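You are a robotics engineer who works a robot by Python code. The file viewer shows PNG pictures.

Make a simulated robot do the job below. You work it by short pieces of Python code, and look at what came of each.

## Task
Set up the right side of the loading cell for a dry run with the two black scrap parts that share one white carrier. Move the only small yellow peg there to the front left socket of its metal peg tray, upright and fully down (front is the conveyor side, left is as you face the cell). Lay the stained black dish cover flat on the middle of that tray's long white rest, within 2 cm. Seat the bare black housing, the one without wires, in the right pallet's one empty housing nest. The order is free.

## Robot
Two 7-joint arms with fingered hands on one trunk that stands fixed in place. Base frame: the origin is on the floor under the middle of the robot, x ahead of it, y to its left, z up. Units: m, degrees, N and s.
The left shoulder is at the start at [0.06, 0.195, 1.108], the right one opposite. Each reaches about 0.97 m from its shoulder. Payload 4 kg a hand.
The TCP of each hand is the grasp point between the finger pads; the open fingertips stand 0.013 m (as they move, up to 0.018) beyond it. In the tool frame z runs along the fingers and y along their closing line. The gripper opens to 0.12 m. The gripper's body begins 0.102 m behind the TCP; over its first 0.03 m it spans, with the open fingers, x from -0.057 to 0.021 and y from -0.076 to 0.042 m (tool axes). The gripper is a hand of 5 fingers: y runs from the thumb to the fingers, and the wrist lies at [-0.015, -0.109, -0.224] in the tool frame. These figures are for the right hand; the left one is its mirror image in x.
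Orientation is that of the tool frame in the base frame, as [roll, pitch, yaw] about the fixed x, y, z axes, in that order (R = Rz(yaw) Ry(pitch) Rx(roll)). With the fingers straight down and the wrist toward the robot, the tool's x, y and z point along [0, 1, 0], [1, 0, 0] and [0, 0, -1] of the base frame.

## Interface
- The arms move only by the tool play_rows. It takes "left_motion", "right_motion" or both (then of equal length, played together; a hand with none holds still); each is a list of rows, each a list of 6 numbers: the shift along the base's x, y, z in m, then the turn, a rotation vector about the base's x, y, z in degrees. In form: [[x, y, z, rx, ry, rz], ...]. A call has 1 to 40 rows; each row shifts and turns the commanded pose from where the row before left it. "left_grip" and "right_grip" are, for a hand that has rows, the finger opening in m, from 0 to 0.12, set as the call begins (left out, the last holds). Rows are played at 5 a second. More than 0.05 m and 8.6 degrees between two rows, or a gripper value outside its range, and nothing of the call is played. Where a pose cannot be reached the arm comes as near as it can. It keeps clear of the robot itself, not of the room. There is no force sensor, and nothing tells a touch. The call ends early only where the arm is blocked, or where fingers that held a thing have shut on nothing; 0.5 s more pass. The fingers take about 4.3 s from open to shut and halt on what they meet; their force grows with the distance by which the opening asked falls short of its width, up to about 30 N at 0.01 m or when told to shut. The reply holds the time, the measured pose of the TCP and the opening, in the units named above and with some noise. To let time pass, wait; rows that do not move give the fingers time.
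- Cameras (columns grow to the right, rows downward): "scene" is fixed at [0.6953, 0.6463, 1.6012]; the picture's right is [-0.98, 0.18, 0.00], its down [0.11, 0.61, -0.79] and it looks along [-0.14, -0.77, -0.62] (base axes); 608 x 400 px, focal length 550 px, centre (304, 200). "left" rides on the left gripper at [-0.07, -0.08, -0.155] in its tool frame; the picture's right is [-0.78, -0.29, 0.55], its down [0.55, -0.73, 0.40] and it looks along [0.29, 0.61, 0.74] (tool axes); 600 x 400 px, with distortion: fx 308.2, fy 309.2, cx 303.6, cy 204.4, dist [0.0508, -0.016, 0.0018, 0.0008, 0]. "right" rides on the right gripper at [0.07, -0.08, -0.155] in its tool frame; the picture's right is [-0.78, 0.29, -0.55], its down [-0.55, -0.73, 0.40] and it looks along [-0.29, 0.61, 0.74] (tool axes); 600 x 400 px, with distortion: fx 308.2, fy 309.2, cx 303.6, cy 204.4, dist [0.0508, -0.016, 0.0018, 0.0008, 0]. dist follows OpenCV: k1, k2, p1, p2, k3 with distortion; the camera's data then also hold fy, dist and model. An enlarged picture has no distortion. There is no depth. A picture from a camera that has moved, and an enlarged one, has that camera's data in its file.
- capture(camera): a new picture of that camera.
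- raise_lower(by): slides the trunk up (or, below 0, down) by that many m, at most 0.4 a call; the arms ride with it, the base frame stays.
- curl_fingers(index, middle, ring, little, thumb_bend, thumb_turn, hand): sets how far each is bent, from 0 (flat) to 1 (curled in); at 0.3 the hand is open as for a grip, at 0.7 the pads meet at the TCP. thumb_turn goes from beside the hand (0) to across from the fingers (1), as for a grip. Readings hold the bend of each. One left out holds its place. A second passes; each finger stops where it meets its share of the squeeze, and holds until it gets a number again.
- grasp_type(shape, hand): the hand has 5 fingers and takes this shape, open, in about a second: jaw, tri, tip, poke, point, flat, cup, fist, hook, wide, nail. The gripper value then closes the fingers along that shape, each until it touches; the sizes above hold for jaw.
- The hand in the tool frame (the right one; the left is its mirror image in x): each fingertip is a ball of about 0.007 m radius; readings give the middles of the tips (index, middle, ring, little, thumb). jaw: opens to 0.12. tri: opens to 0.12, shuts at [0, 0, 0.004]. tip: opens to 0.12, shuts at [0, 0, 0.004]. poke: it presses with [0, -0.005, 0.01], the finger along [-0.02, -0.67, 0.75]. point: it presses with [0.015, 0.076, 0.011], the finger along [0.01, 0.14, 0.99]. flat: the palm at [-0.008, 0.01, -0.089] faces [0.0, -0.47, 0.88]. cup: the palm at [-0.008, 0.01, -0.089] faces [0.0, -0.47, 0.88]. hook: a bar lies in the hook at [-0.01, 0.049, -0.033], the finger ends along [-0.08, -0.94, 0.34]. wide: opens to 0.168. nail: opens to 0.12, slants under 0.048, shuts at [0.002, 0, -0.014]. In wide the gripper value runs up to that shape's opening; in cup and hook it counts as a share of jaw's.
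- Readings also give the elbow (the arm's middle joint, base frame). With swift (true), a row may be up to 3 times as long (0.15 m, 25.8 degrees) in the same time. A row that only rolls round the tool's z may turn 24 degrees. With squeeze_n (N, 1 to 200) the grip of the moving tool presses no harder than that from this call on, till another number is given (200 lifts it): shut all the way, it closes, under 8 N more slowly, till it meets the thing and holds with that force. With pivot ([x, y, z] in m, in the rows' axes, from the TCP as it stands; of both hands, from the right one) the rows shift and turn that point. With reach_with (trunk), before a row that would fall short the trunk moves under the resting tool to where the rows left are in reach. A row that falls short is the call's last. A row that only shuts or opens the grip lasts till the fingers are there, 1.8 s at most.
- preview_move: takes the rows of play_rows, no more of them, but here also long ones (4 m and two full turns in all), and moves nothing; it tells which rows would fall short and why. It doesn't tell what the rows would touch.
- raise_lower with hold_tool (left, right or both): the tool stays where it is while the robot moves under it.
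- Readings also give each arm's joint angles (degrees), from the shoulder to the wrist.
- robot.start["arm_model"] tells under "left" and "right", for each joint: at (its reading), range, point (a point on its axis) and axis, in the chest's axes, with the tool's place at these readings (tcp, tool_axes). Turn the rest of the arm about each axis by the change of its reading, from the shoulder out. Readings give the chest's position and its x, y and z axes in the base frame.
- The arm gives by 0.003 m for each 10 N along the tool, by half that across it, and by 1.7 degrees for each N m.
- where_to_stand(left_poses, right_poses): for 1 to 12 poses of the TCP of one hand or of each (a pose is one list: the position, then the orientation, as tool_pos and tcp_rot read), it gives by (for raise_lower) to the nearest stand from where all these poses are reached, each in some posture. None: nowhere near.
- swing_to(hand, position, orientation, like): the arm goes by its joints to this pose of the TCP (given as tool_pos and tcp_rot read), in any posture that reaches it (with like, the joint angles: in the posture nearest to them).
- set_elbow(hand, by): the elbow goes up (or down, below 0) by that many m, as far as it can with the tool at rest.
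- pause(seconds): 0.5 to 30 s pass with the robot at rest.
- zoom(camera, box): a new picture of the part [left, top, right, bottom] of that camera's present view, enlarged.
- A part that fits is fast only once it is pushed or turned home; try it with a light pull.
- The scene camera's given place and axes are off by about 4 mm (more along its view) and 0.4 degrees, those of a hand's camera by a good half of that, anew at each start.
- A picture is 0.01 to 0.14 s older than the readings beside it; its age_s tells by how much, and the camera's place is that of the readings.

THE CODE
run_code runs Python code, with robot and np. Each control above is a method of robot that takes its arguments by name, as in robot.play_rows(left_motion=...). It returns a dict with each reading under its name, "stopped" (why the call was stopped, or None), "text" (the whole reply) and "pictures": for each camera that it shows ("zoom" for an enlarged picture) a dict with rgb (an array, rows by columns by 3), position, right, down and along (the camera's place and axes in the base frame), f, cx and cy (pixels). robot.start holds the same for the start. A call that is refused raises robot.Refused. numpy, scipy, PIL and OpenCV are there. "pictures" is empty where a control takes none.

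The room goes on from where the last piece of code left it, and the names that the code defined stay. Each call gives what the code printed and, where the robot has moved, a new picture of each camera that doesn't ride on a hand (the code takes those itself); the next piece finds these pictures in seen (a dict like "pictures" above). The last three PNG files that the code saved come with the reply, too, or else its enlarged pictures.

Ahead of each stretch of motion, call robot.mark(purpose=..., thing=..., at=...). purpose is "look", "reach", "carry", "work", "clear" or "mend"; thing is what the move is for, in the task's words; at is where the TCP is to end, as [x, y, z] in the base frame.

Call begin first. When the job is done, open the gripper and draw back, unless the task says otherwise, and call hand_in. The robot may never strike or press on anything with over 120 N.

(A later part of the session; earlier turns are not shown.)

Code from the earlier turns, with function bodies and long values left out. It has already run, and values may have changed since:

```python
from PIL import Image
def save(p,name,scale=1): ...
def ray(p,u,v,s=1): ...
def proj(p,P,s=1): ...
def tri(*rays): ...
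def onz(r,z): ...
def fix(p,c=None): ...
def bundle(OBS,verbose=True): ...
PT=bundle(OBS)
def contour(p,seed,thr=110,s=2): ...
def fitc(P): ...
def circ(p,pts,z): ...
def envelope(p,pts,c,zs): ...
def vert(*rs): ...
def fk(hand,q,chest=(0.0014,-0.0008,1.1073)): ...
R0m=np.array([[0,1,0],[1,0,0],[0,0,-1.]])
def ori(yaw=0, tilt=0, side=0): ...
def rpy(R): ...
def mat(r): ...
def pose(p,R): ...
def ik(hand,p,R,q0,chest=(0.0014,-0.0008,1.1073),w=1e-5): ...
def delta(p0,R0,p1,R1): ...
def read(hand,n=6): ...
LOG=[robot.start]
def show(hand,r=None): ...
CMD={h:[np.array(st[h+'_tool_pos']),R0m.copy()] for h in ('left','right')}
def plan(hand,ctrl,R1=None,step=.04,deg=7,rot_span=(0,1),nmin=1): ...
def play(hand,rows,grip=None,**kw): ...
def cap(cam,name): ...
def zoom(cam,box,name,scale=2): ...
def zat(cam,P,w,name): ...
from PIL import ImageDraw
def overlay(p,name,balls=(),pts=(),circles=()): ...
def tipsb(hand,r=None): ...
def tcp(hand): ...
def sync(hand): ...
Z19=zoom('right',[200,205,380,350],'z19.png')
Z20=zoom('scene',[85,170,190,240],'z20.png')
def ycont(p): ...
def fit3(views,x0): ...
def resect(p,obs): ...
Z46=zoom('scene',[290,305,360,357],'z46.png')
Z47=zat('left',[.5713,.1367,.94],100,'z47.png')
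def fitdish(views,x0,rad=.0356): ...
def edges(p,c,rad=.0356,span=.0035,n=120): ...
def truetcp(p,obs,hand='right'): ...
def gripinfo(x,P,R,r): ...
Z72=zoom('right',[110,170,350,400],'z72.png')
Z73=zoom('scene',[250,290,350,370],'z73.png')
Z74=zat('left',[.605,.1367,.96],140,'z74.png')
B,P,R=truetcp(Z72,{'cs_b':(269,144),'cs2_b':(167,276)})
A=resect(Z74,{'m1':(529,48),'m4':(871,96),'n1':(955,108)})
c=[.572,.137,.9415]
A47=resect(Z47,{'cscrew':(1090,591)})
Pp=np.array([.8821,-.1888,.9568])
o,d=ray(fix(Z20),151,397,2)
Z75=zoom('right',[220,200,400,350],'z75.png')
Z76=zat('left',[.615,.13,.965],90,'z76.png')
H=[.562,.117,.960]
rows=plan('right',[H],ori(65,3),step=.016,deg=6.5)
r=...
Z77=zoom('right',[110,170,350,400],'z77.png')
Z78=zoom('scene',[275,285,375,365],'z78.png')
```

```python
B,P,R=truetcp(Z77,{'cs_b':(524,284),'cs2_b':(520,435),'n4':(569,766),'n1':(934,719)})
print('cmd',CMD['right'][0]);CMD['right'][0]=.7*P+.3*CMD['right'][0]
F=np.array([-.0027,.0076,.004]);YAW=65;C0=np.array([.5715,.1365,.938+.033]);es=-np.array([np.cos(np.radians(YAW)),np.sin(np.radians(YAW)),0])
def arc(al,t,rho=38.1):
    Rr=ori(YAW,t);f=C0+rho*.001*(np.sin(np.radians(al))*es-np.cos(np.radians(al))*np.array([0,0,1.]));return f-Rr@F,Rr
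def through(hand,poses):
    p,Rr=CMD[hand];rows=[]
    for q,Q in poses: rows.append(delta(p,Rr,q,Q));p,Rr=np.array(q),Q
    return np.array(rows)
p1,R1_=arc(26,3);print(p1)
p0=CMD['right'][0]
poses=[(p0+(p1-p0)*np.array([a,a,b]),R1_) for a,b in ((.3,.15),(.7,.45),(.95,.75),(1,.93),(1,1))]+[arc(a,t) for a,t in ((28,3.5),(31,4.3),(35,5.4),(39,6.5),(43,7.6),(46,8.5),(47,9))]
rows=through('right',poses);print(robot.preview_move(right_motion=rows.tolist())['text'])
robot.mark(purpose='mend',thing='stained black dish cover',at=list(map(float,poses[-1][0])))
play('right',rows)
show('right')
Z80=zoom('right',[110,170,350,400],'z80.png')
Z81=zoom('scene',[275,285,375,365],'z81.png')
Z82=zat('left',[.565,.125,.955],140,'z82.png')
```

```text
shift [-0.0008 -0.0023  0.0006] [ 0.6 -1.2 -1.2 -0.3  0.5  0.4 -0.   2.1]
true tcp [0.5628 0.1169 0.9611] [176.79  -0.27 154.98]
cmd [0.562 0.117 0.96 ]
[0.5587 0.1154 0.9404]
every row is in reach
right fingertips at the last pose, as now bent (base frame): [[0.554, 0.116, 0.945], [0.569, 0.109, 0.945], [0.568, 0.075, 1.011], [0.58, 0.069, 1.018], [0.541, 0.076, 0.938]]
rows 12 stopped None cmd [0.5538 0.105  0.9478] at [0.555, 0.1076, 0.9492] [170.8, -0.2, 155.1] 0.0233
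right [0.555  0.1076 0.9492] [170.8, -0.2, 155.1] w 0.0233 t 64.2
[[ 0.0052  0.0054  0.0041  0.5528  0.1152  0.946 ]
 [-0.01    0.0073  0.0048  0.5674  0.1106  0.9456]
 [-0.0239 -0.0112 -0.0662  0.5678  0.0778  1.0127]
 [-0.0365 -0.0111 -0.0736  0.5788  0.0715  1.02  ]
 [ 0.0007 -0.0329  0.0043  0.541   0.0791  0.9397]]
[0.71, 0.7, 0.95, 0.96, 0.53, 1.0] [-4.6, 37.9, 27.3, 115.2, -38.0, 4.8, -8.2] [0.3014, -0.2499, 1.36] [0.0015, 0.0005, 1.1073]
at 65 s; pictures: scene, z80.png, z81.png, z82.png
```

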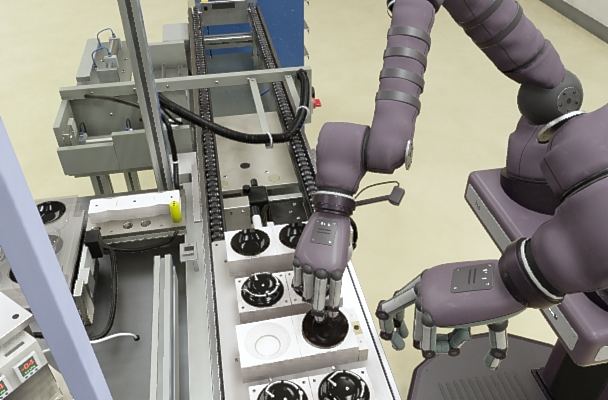

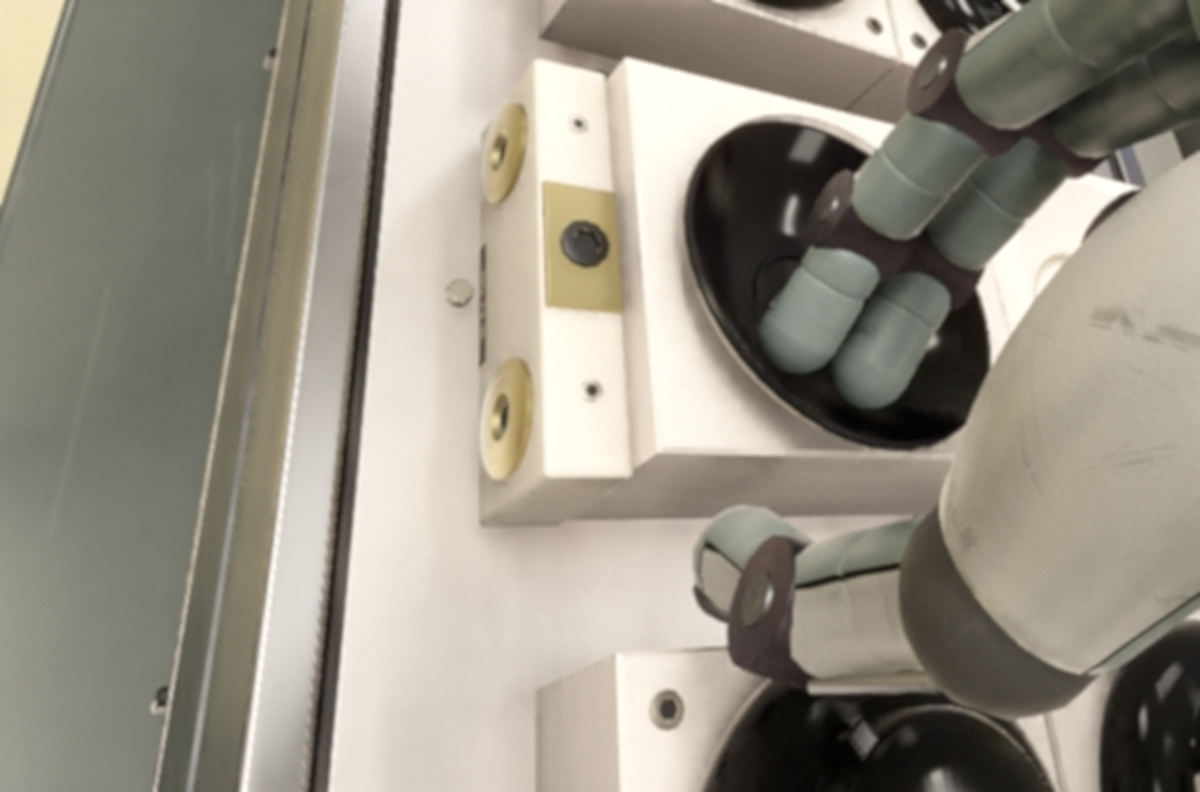

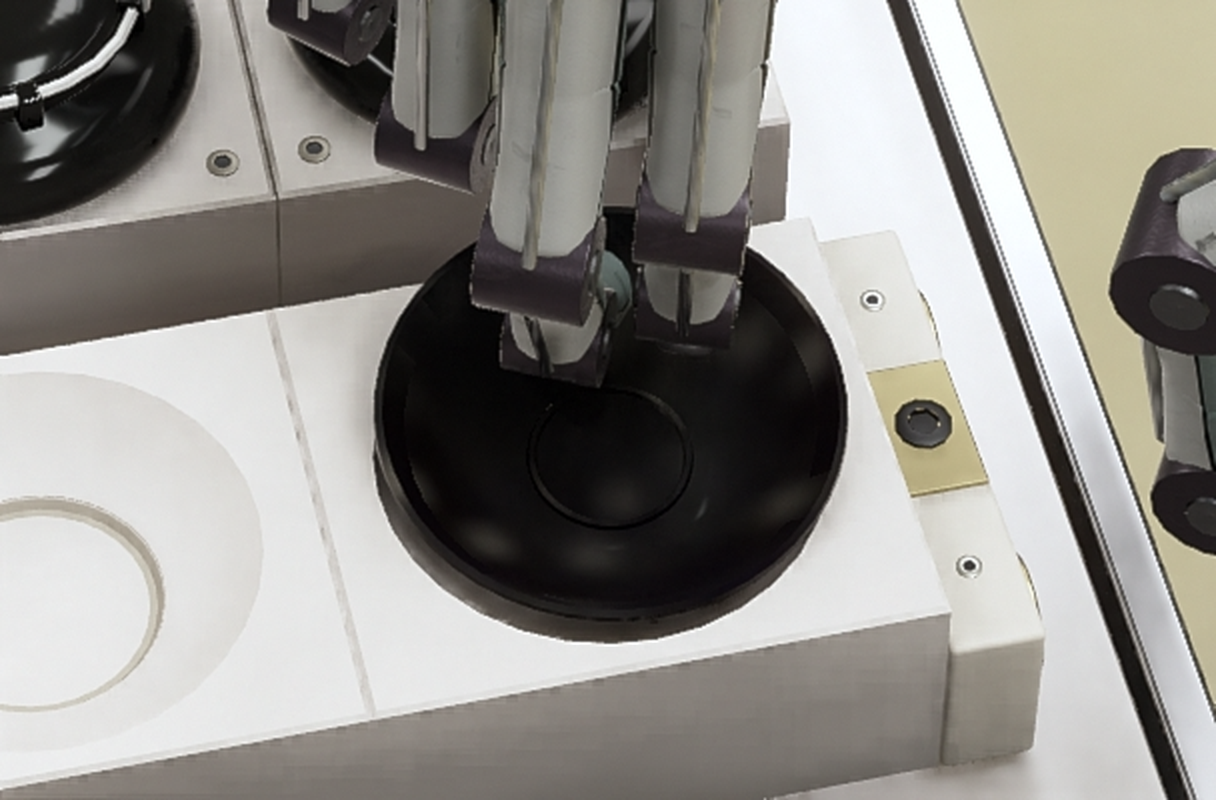

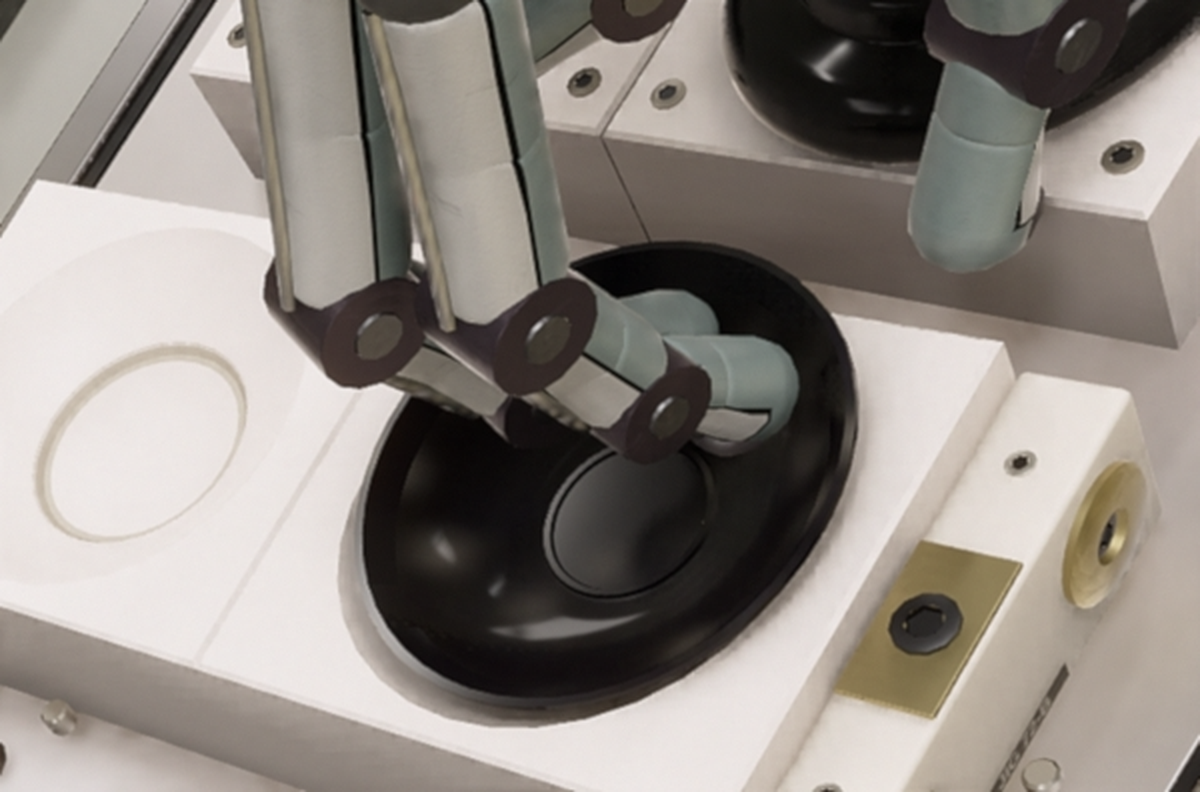

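```python
def upd(k,k2,p0,uv0,p1,uv1):
    z=PT[k][2];PT[k2]=PT[k]+onz(ray(fix(p1),*uv1,2),z)-onz(ray(fix(p0),*uv0,2),z);print(k2,PT[k2]-PT[k])
upd('m4','m4c',Z78,(220,168),Z81,(222,162))
upd('cs_b','cs_c',Z78,(919,438),Z81,(923,423))
upd('cs2_b','cs2_c',Z78,(870,313),Z81,(873,299))
d=PT['m4c']-PT['m4'];PT['n1c']=PT['n1']+d;PT['n4c']=PT['n4']+d
B,P,R=truetcp(Z80,{'cs_c':(584,243),'cs2_c':(591,390),'n4c':(666,708)})
A=resect(Z82,{'cs_c':(925,623),'m4c':(583,82),'n1c':(667,93),'n4c':(1122,156)})
pa=[(585,257),(660,241),(740,251),(810,292),(845,340),(859,410),(845,480),(800,555),(730,630),(400,410),(372,465),(360,530)]
pb=[(760,120),(715,145),(690,190),(686,240),(705,305),(745,368),(800,416),(860,444),(905,449),(950,435),(988,345)]
ps=[(470,246),(420,290),(385,350),(374,410),(390,490),(440,560),(520,606),(610,620),(700,604),(780,555),(835,480),(848,410),(825,320),(770,252),(620,207)]
xd=fitdish([(A,pa),(B,pb),(Z81,ps)],[.567,.128,.944]);gripinfo(xd,P,R,LOG[-1])
pc=circ(Z81,[(374,460),(385,520),(430,585),(520,630),(610,643),(700,628),(770,590),(815,530)],.938);print('pocket',pc)
def sz(X,c=pc[0]):
    X=np.atleast_2d(X)-[c[0],c[1],.938];return np.round(1000*np.c_[X@es,X[:,2],X@np.cross([0,0,1],es)],1)
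print('tips (s,z,lat)',sz(P+np.array(LOG[-1]['right_fingertips'])[[0,1,4]]@R.T))
n=np.array([-xd[3],-xd[4],1]);n/=np.linalg.norm(n);u=es-n*(es@n);u/=np.linalg.norm(u)
print('rim',sz(xd[:3]+.0356*u),'sphere centre',sz(xd[:3]+.0295*n),'tilt',np.degrees(np.arccos(n[2])))
```

```text
m4c [-0.0005 -0.0012  0.    ]
cs_c [-0.0013 -0.0026  0.    ]
cs2_c [-0.0012 -0.0026  0.    ]
shift [-0.0016 -0.0003  0.0009] [ 0.8 -1.7 -1.6 -0.8  0.4  1.9]
true tcp [0.5543 0.1083 0.9489] [170.56  -0.24 154.99]
shift [-0.0004 -0.001   0.    ] [-0.9  0.2  1.1 -1.2  0.9 -0.  -0.5  0.5]
centre [0.5675 0.1295 0.9434] slope deg (x,y) [-2.59 -6.05] med 0.221
dish in tool [-0.0029  0.0235  0.0095] normal in tool [ 0.0078  0.2755 -0.9613] tips above rim [ 0.0002 -0.     -0.0106] radial [0.0206 0.0183 0.0558]
pocket (array([0.5699, 0.134 , 0.0344]), 0.00021)
tips (s,z,lat) [[23.8  7.8 -8.4]
 [21.9  7.3  6.8]
 [61.6  1.3 -4. ]]
rim [[40.4  9.5 -0.3]] sphere centre [[ 1.7 34.7 -0.4]] tilt 6.550069247970018
at 65 s; pictures: none, as the robot has not moved
```

```python
def ring(x,r=.0356,h=0,n_=72):
    n=np.array([-x[3],-x[4],1]);n/=np.linalg.norm(n);a=np.cross(n,[0,1,0]);a/=np.linalg.norm(a);b=np.cross(n,a);t=np.linspace(0,2*np.pi,n_)
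    return x[:3]+h*n+r*(np.cos(t)[:,None]*a+np.sin(t)[:,None]*b)
def ovd(p,name,x,balls=()):
    overlay(p,name,balls);im=Image.open(name);d=ImageDraw.Draw(im)
    for r,h in ((.0356,0),(.0127,-.0134)): d.line([tuple(v) for v in proj(fix(p),ring(x,r,h),2)],fill='cyan')
    im.save(name)
tb=P+np.array(LOG[-1]['right_fingertips'])[[0,1,4]]@R.T
ovd(A,'a.png',xd,tb);ovd(B,'b.png',xd,tb);ovd(Z81,'c.png',xd,tb)
print(tri(ray(fix(A),631,520,2),ray(fix(Z81),610,457,2)))
```

```text
(array([0.567 , 0.1281, 0.9293]), array([0., 0.]))
at 65 s; pictures: a.png, b.png, c.png
```

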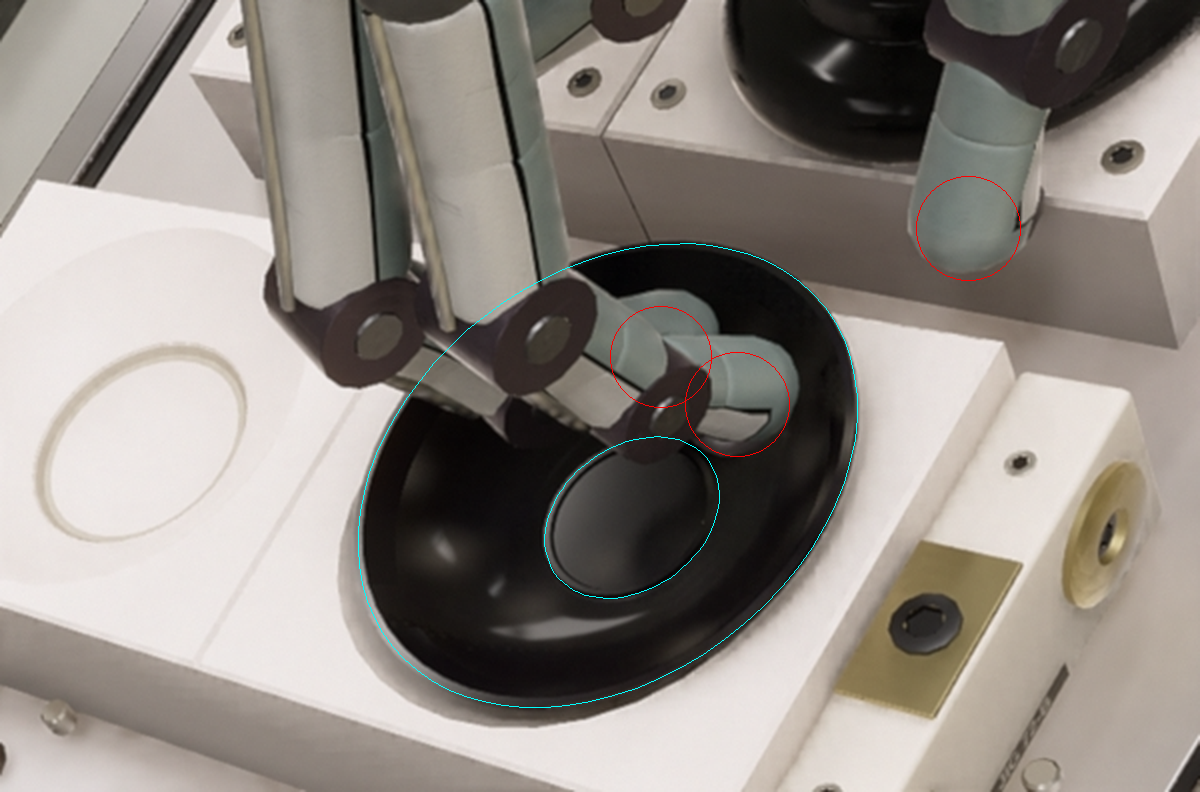

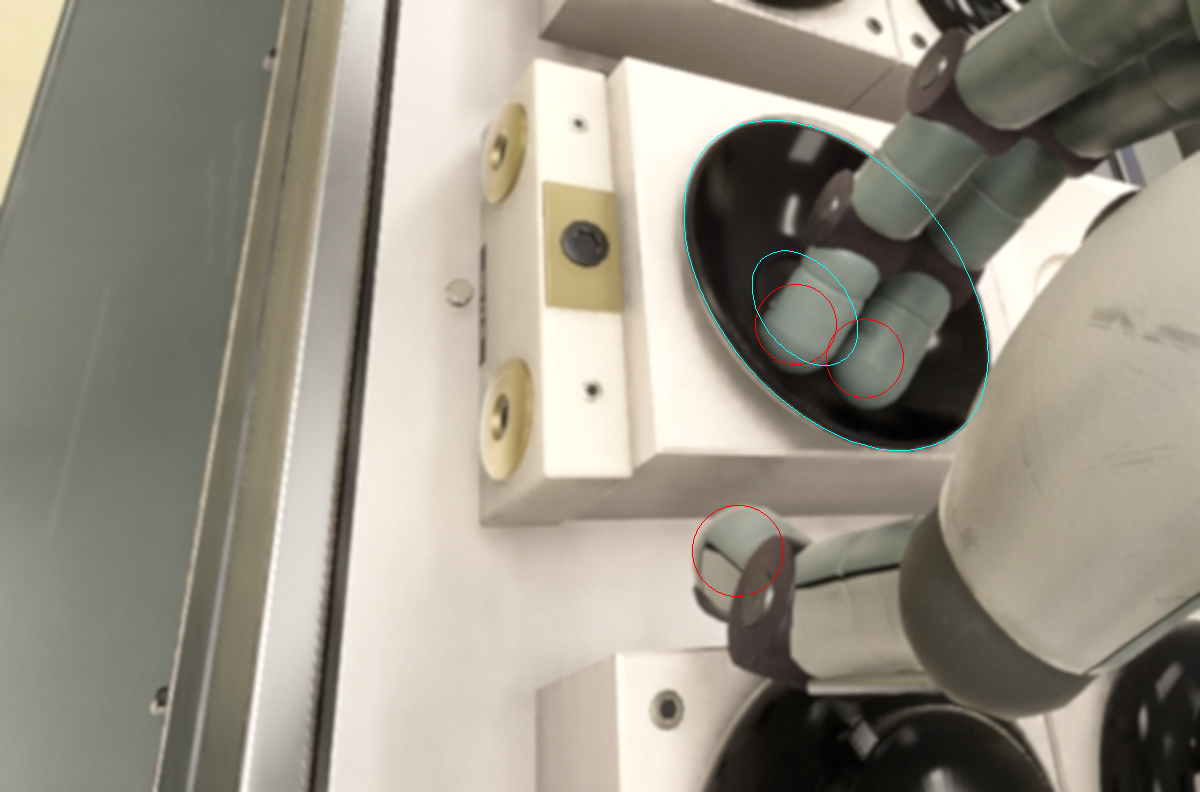

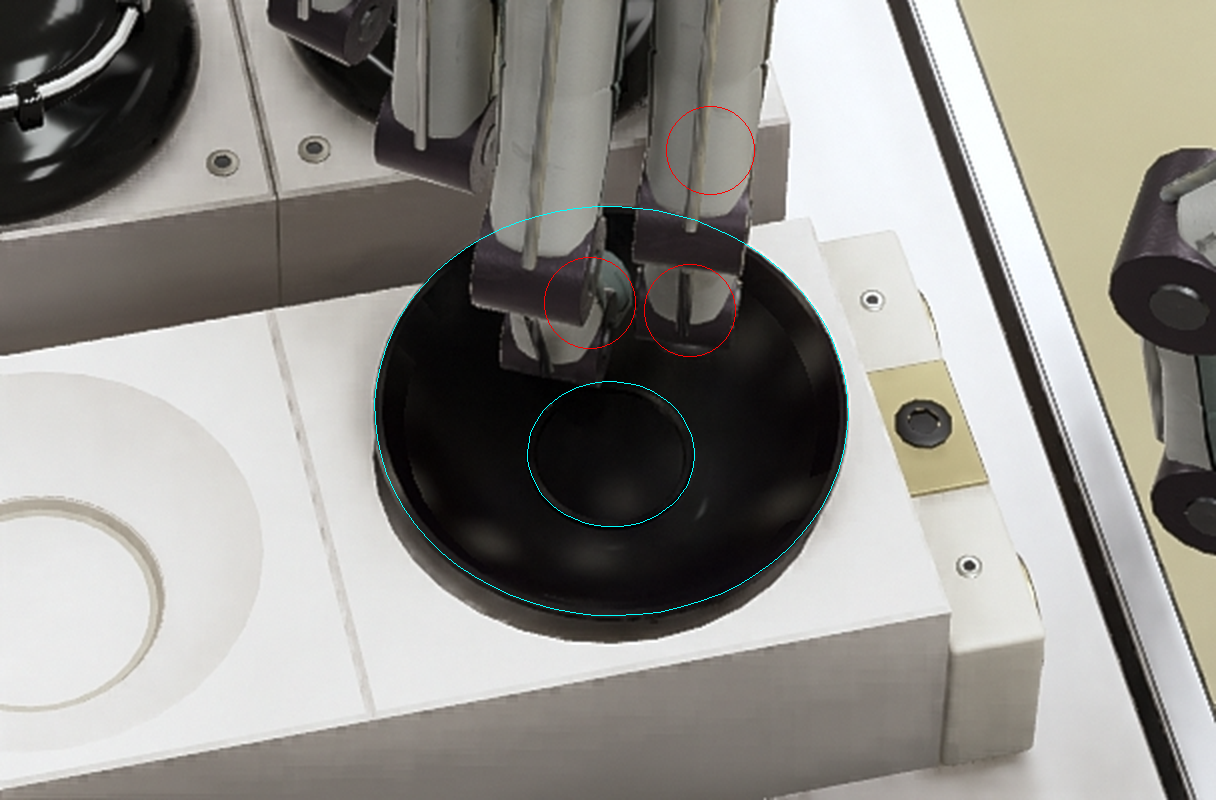

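```python
r=robot.curl_fingers(thumb_bend=.585,hand='right');LOG.append(r);print(r['stopped']);show('right')
F=np.array([-.0027,.005,.004]);O=np.array([pc[0][0],pc[0][1],.938]);el=np.cross([0,0,1],es)
print('F true',sz(P+R@F),'F cmd',sz(CMD['right'][0]+CMD['right'][1]@F))
CMD['right'][0]=.5*(P+CMD['right'][0]);f0=sz(CMD['right'][0]+CMD['right'][1]@F)[0]
def at(s,z,t,l=0):
    Rr=ori(YAW,t);return O+.001*(s*es+l*el+np.array([0,0,z]))-Rr@F,Rr
poses=[at(f0[0]+(33.5-f0[0])*u,f0[1]+(18-f0[1])*u,9+22*u,f0[2]*(1-u)) for u in (.06,.16,.3,.45,.6,.75,.87,.96,1)]
rows=through('right',poses);pv=robot.preview_move(right_motion=rows.tolist())['text'];print(pv)
q=LOG[-1]['right_joint angles']
for p_,R_ in poses: q,e=ik('right',p_,R_,q);print(np.round(q,1))
```

```text
None
right [0.5548 0.1077 0.9492] [170.7, -0.2, 155.2] w 0.0164 t 65.9
[[ 0.0054  0.0055  0.003   0.5524  0.1153  0.9471]
 [-0.01    0.0073  0.0048  0.5672  0.1108  0.9456]
 [-0.0239 -0.0112 -0.0662  0.5676  0.0778  1.0126]
 [-0.0365 -0.0111 -0.0736  0.5786  0.0715  1.0199]
 [ 0.0003 -0.0266  0.0031  0.5437  0.0845  0.9418]]
[0.71, 0.7, 0.95, 0.96, 0.6, 1.0] [-4.5, 38.0, 27.4, 115.2, -38.1, 4.7, -8.3] [0.2993, -0.2484, 1.3631] [0.0015, 0.0004, 1.1073]
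F true [[24.3  7.8 -0.5]] F cmd [[27.5  6.6  0.4]]
every row is in reach
right fingertips at the last pose, as now bent (base frame): [[0.55, 0.104, 0.956], [0.565, 0.1, 0.956], [0.556, 0.047, 1.007], [0.566, 0.039, 1.013], [0.542, 0.079, 0.94]]
[ -4.7  37.9  26.7 115.9 -38.    3.   -8.5]
[ -3.1  37.6  27.5 117.3 -38.1   0.2  -9.2]
[ -0.7  37.3  28.7 119.1 -38.6  -3.6 -10.2]
[  2.1  37.3  30.1 121.  -39.4  -7.6 -11. ]
[  4.8  37.5  31.4 122.8 -40.6 -11.6 -11.7]
[  7.5  37.9  32.6 124.4 -42.  -15.6 -12.3]
[  9.5  38.4  33.4 125.6 -43.3 -18.7 -12.7]
[ 11.   38.8  33.9 126.4 -44.3 -21.1 -13.1]
[ 11.7  39.1  34.2 126.7 -44.8 -22.1 -13.2]
at 66 s; pictures: scene
```

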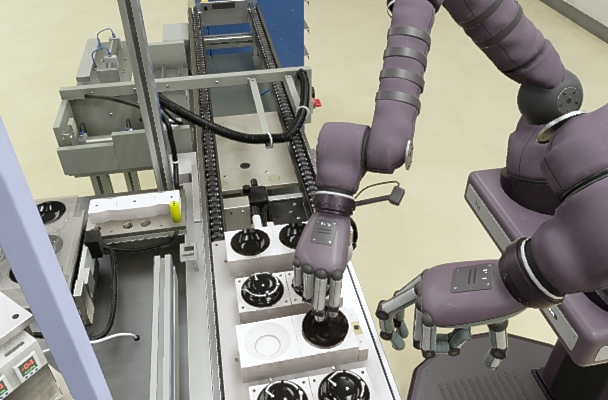

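```python
robot.mark(purpose='mend',thing='stained black dish cover',at=list(map(float,poses[-1][0])))
play('right',rows)
show('right')
Z83=zoom('right',[130,170,370,400],'z83.png')
Z84=zoom('scene',[275,285,375,365],'z84.png')
Z85=zat('left',[.565,.125,.955],140,'z85.png')
```

```text
rows 9 stopped None cmd [0.5506 0.099  0.9569] at [0.5519, 0.0966, 0.9565] [149.2, -0.3, 155.3] 0.0127
right [0.5519 0.0966 0.9565] [149.2, -0.3, 155.3] w 0.0127 t 68.4
[[ 0.0053  0.0008  0.0016  0.5477  0.1002  0.9556]
 [-0.0101  0.0027  0.0044  0.563   0.0965  0.9541]
 [-0.0239 -0.0112 -0.0662  0.5557  0.047   1.0075]
 [-0.0365 -0.0111 -0.0736  0.5656  0.0383  1.0138]
 [ 0.0003 -0.0266  0.0031  0.5427  0.0774  0.9402]]
[0.72, 0.71, 0.95, 0.96, 0.6, 1.0] [13.7, 39.3, 36.0, 126.7, -46.0, -20.9, -12.9] [0.3047, -0.3156, 1.3306] [0.0014, -0.0001, 1.1068]
at 68 s; pictures: scene, z83.png, z84.png, z85.png
```

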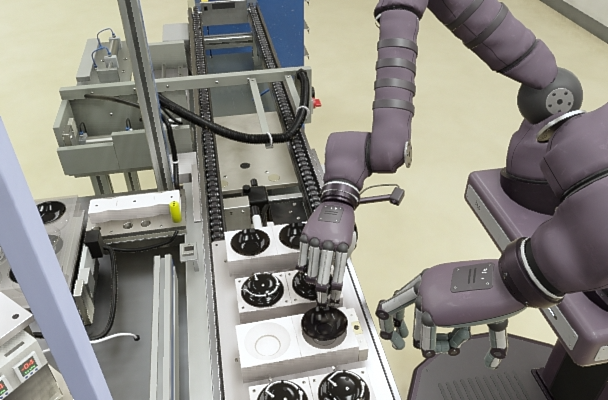

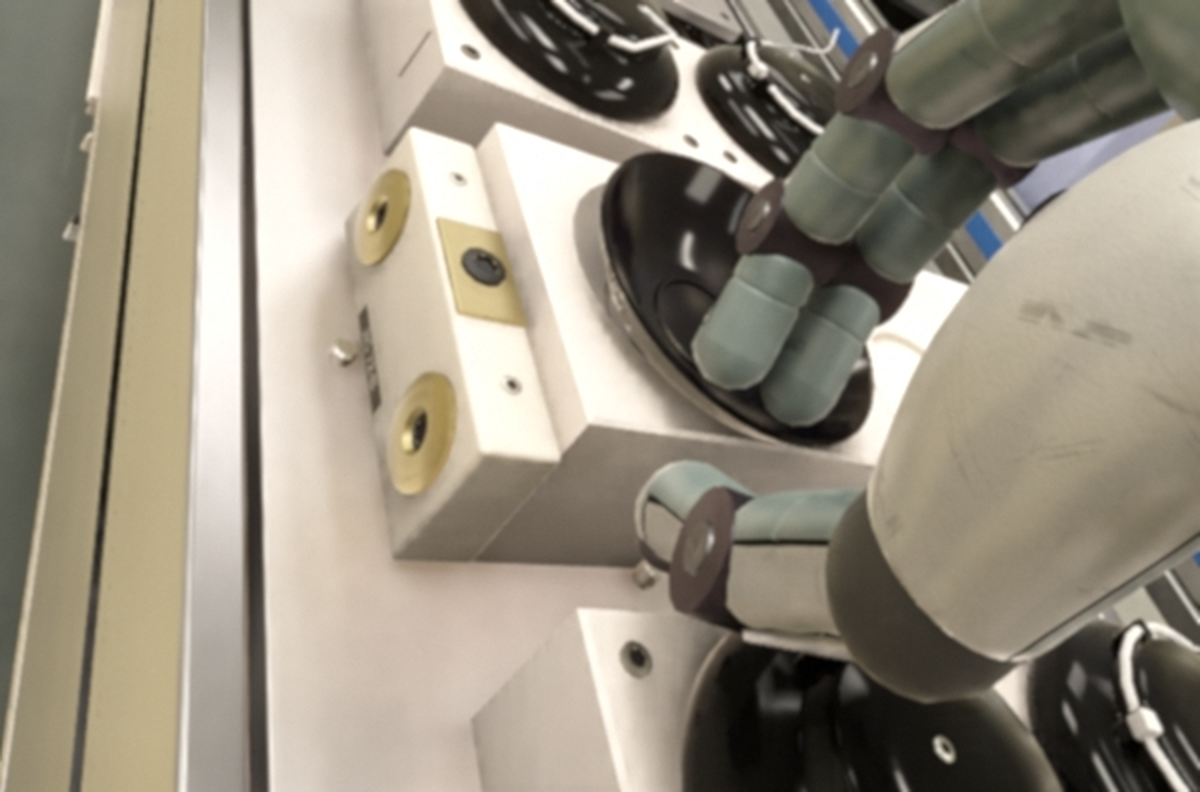

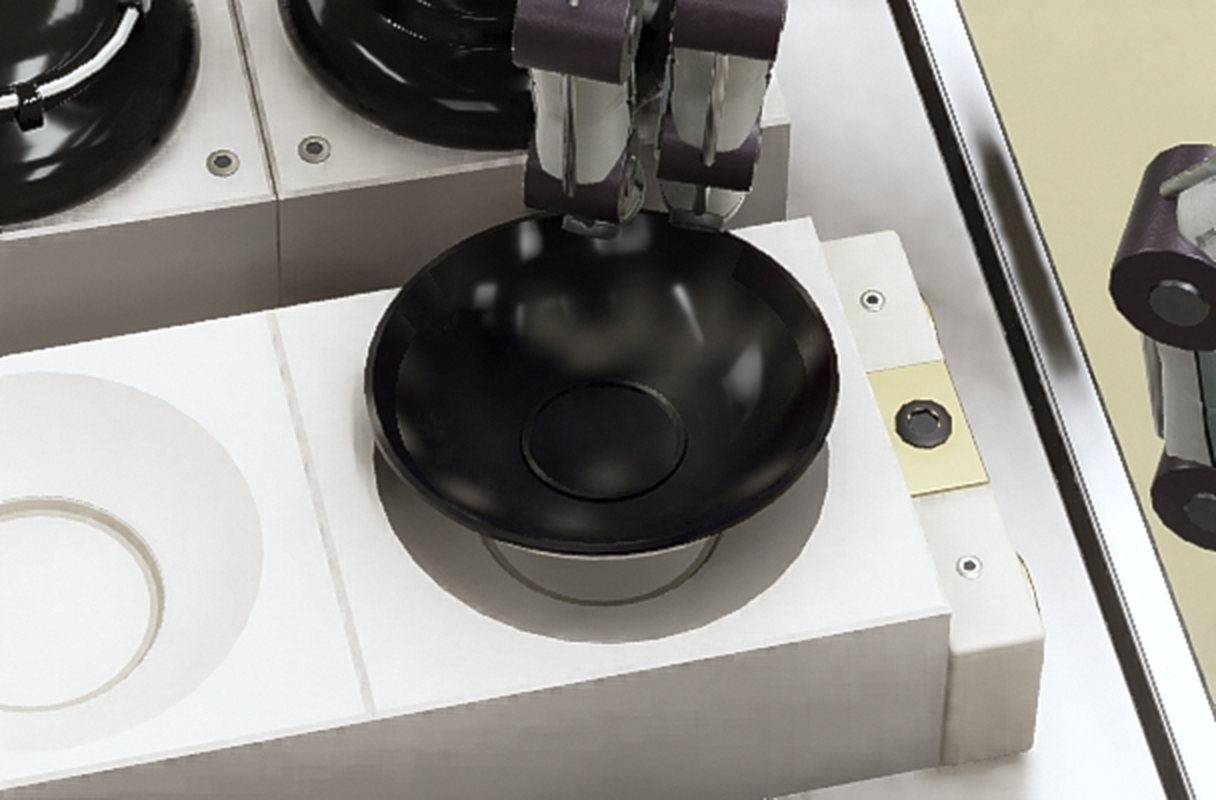

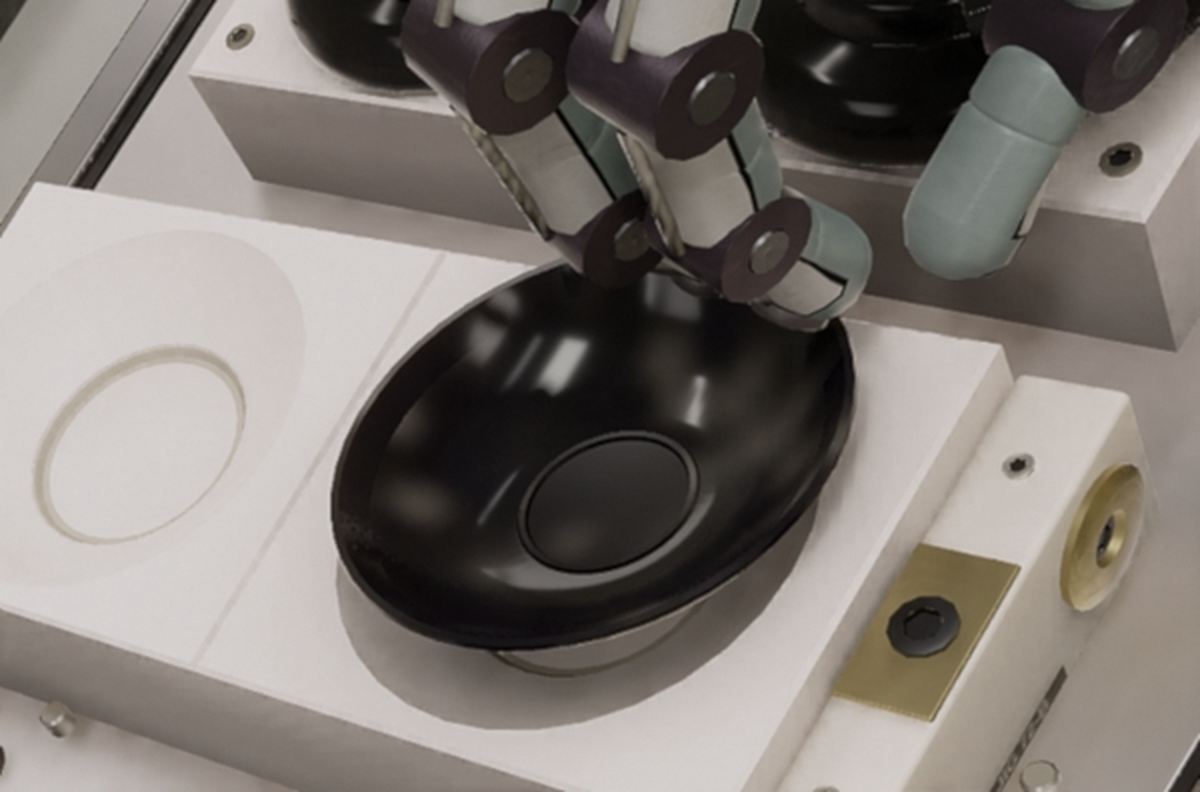

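```python
B,P,R=truetcp(Z83,{'cs_c':(483,264),'cs2_c':(512,384),'n4c':(636,657)})
A=resect(Z85,{'cs_c':(923,626),'cs2_c':(1018,465),'n4c':(1120,159)})
pa=[(555,262),(480,298),(410,350),(360,415),(332,500),(345,570),(400,622),(490,645),(590,633),(690,595),(770,540),(830,460),(856,385),(842,325)]
pb=[(755,187),(705,164),(655,152),(618,167),(601,210),(610,270),(645,335),(700,395),(760,433),(815,447),(858,430),(873,390)]
ps=[(535,213),(470,237),(410,283),(375,335),(364,385),(385,455),(440,510),(520,545),(600,552),(690,538),(770,497),(825,435),(840,375),(822,310),(780,262),(730,233)]
xd=fitdish([(A,pa),(B,pb),(Z84,ps)],[.567,.124,.948]);gripinfo(xd,P,R,LOG[-1])
tb=P+np.array(LOG[-1]['right_fingertips'])[[0,1,4]]@R.T
print('tips (s,z,lat)',sz(tb))
n=np.array([-xd[3],-xd[4],1]);n/=np.linalg.norm(n);u=es-n*(es@n);u/=np.linalg.norm(u)
print('centre',sz(xd[:3]),'rim',sz(xd[:3]+.0356*u),'base',sz(xd[:3]-.016*n),'tilt',np.degrees(np.arccos(n[2])))
print(tri(ray(fix(A),609,502,2),ray(fix(Z84),604,439,2)))
ovd(A,'a.png',xd,tb);ovd(B,'b.png',xd,tb)
Z86=zat('left',[.555,.105,.95],70,'z86.png')
```

```text
shift [ 0.0004 -0.0009  0.0005] [ 1.7 -0.4 -1.7 -0.8  0.6  1.1]
true tcp [0.5508 0.098  0.9558] [149.06  -0.41 155.32]
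shift [-0.0005 -0.0008  0.0002] [-0.4 -0.9  0.8  1.  -0.1 -0.4]
centre [0.5689 0.1272 0.9484] slope deg (x,y) [-1.64  5.82] med 0.323
dish in tool [-0.0043  0.0254  0.0239] normal in tool [-0.0608  0.4431 -0.8944] tips above rim [ 0.0084  0.0077 -0.0047] radial [0.0335 0.0294 0.0559]
tips (s,z,lat) [[39.2 16.9 -7.4]
 [36.  15.4  8. ]
 [61.9  1.5 -2.4]]
centre [[ 6.6 10.4  2. ]] rim [[42.1  7.5  1.8]] base [[ 5.3 -5.5  0.9]] tilt 6.020481403959215
(array([0.5682, 0.1287, 0.9347]), array([0.0001, 0.0001]))
at 68 s; pictures: a.png, b.png, z86.png
```

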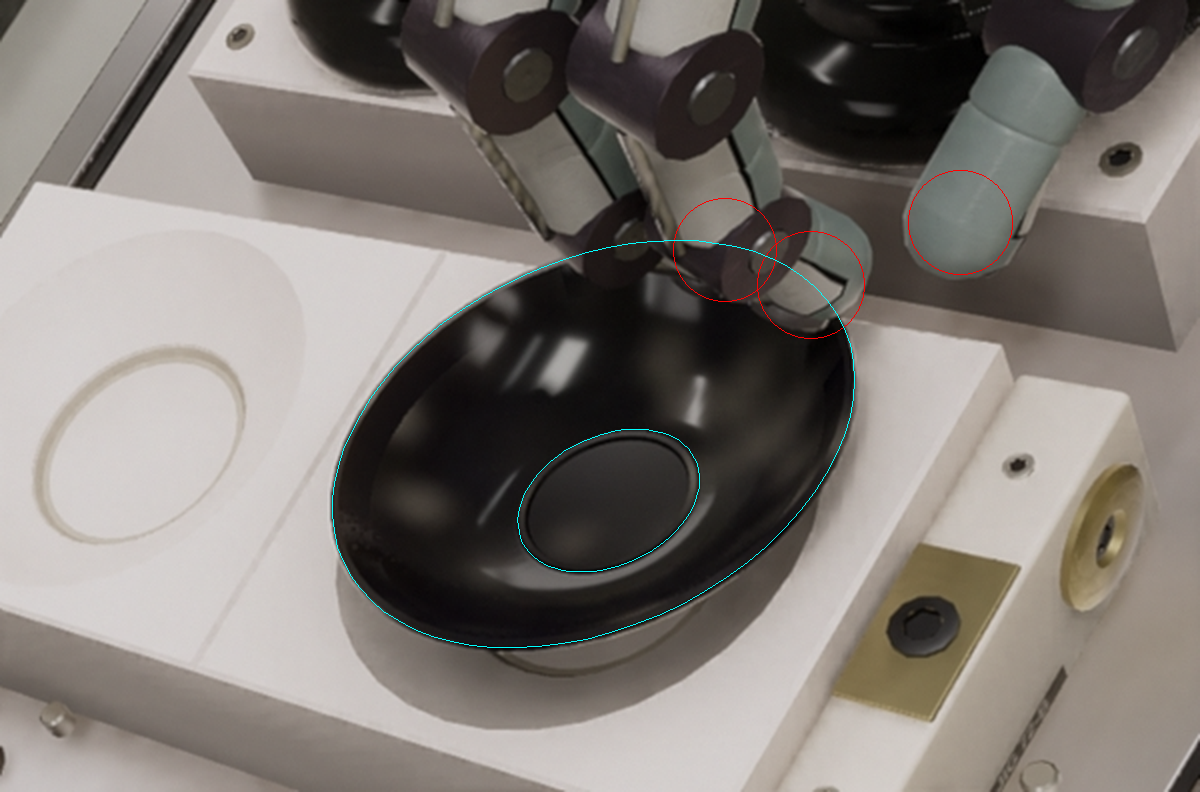

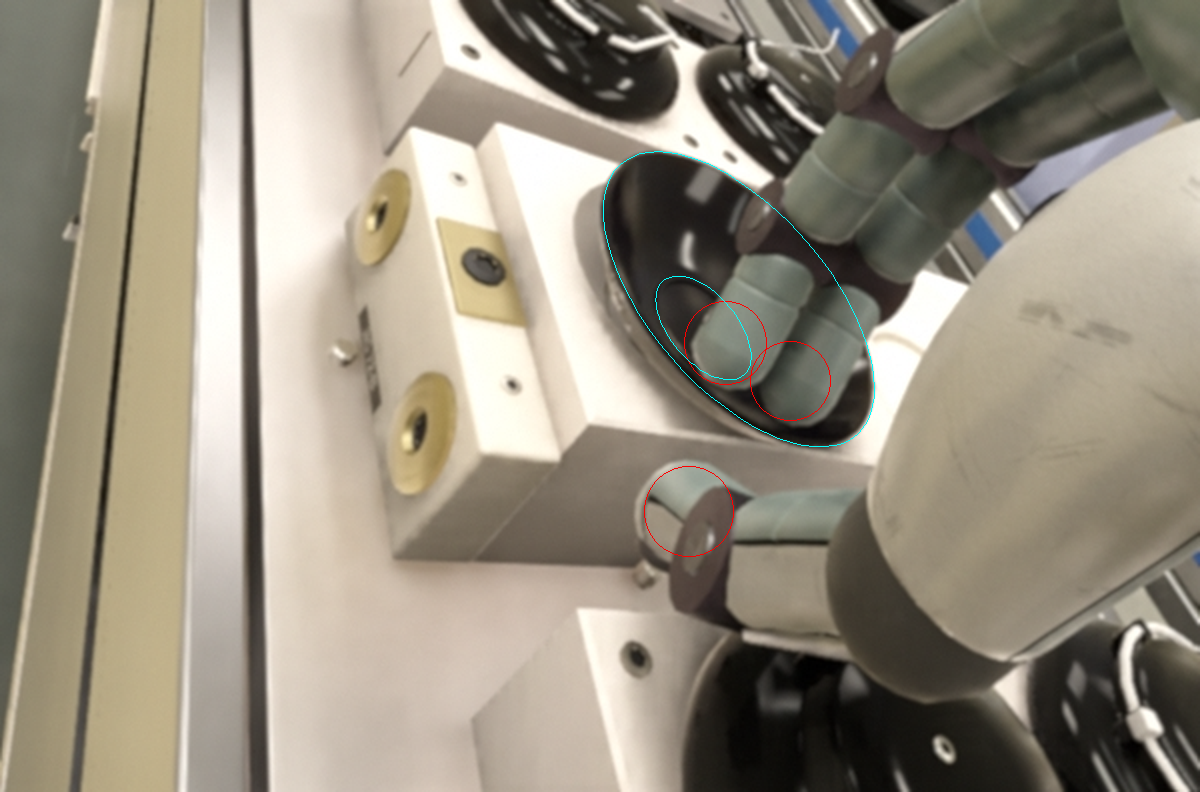

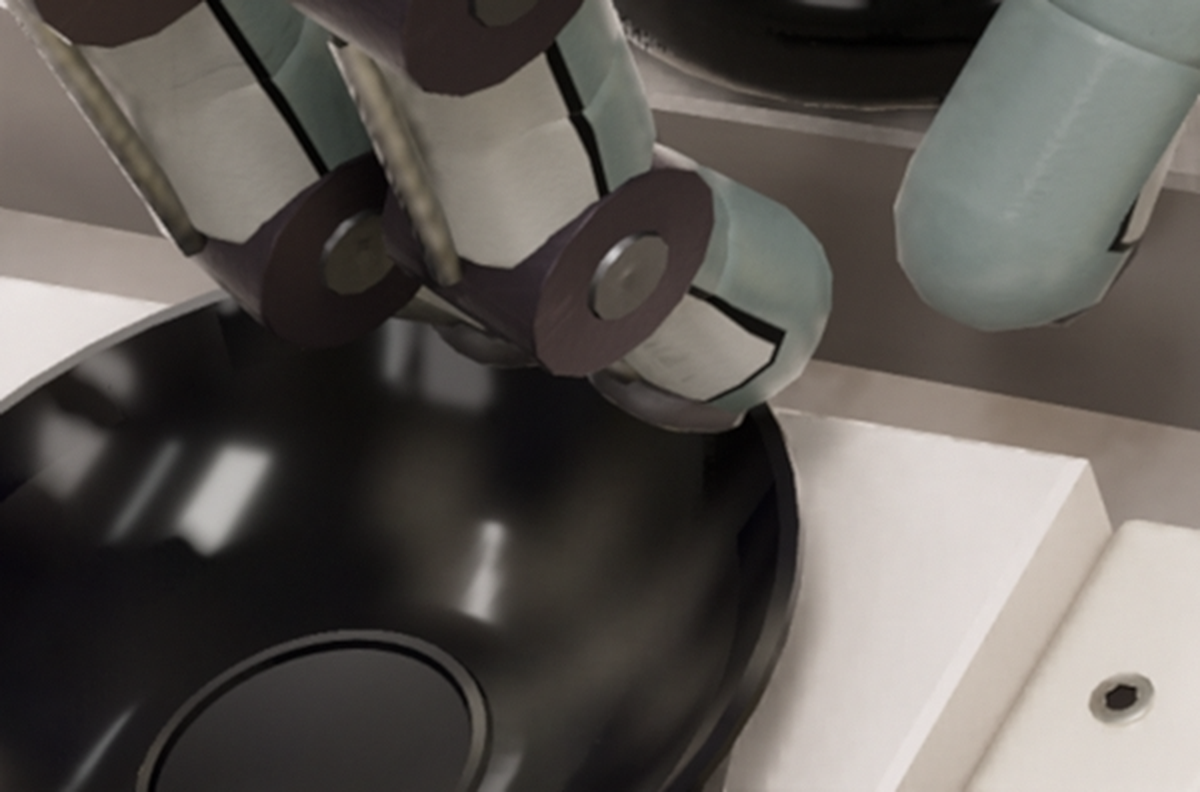

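```python
CMD['right'][0]=P.copy()
F=np.array([-.0024,.0018,.003]);f0=sz(P+R@F)[0];print(f0)
poses=[]
for u in (.08,.22,.4,.6,.78,.92,1):
    Rr=ori(65+10*u,31-23*u);f=O+.001*((f0[0]+(23-f0[0])*u)*es+4*u*el+np.array([0,0,f0[1]+(10.5-f0[1])*u]));poses.append((f-Rr@F,Rr))
rows=through('right',poses);print(robot.preview_move(right_motion=rows.tolist())['text'])
robot.mark(purpose='mend',thing='stained black dish cover',at=list(map(float,poses[-1][0])))
play('right',rows)
r=robot.curl_fingers(index=.70,middle=.70,thumb_bend=.565,hand='right');LOG.append(r);print(r['stopped']);show('right')
Z87=zoom('right',[110,170,350,400],'z87.png')
Z88=zoom('scene',[275,285,375,365],'z88.png')
Z89=zat('left',[.565,.125,.955],140,'z89.png')
```

```text
[37.5 16.2  0.3]
every row is in reach
right fingertips at the last pose, as now bent (base frame): [[0.557, 0.111, 0.951], [0.572, 0.11, 0.948], [0.58, 0.083, 1.016], [0.592, 0.079, 1.022], [0.554, 0.085, 0.944]]
rows 7 stopped None cmd [0.5609 0.1099 0.9512] at [0.5615, 0.1098, 0.9528] [172.0, -0.2, 165.1] 0.0125
None
right [0.5617 0.1096 0.9529] [171.9, -0.1, 165.1] w 0.0209 t 71.2
[[ 0.0061  0.0071  0.0055  0.5578  0.1187  0.9485]
 [-0.0113  0.0073  0.0058  0.5747  0.1145  0.9482]
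 [-0.0239 -0.0112 -0.0662  0.5797  0.0837  1.0168]
 [-0.0365 -0.0111 -0.0736  0.5916  0.0795  1.0241]
 [ 0.0016 -0.0284  0.0045  0.5531  0.0835  0.9444]]
[0.7, 0.7, 0.95, 0.96, 0.6, 1.0] [15.6, 49.9, 52.5, 110.7, -55.8, 22.3, -8.7] [0.3426, -0.3125, 1.287] [0.0016, -0.0001, 1.1068]
at 71 s; pictures: scene, z87.png, z88.png, z89.png
```

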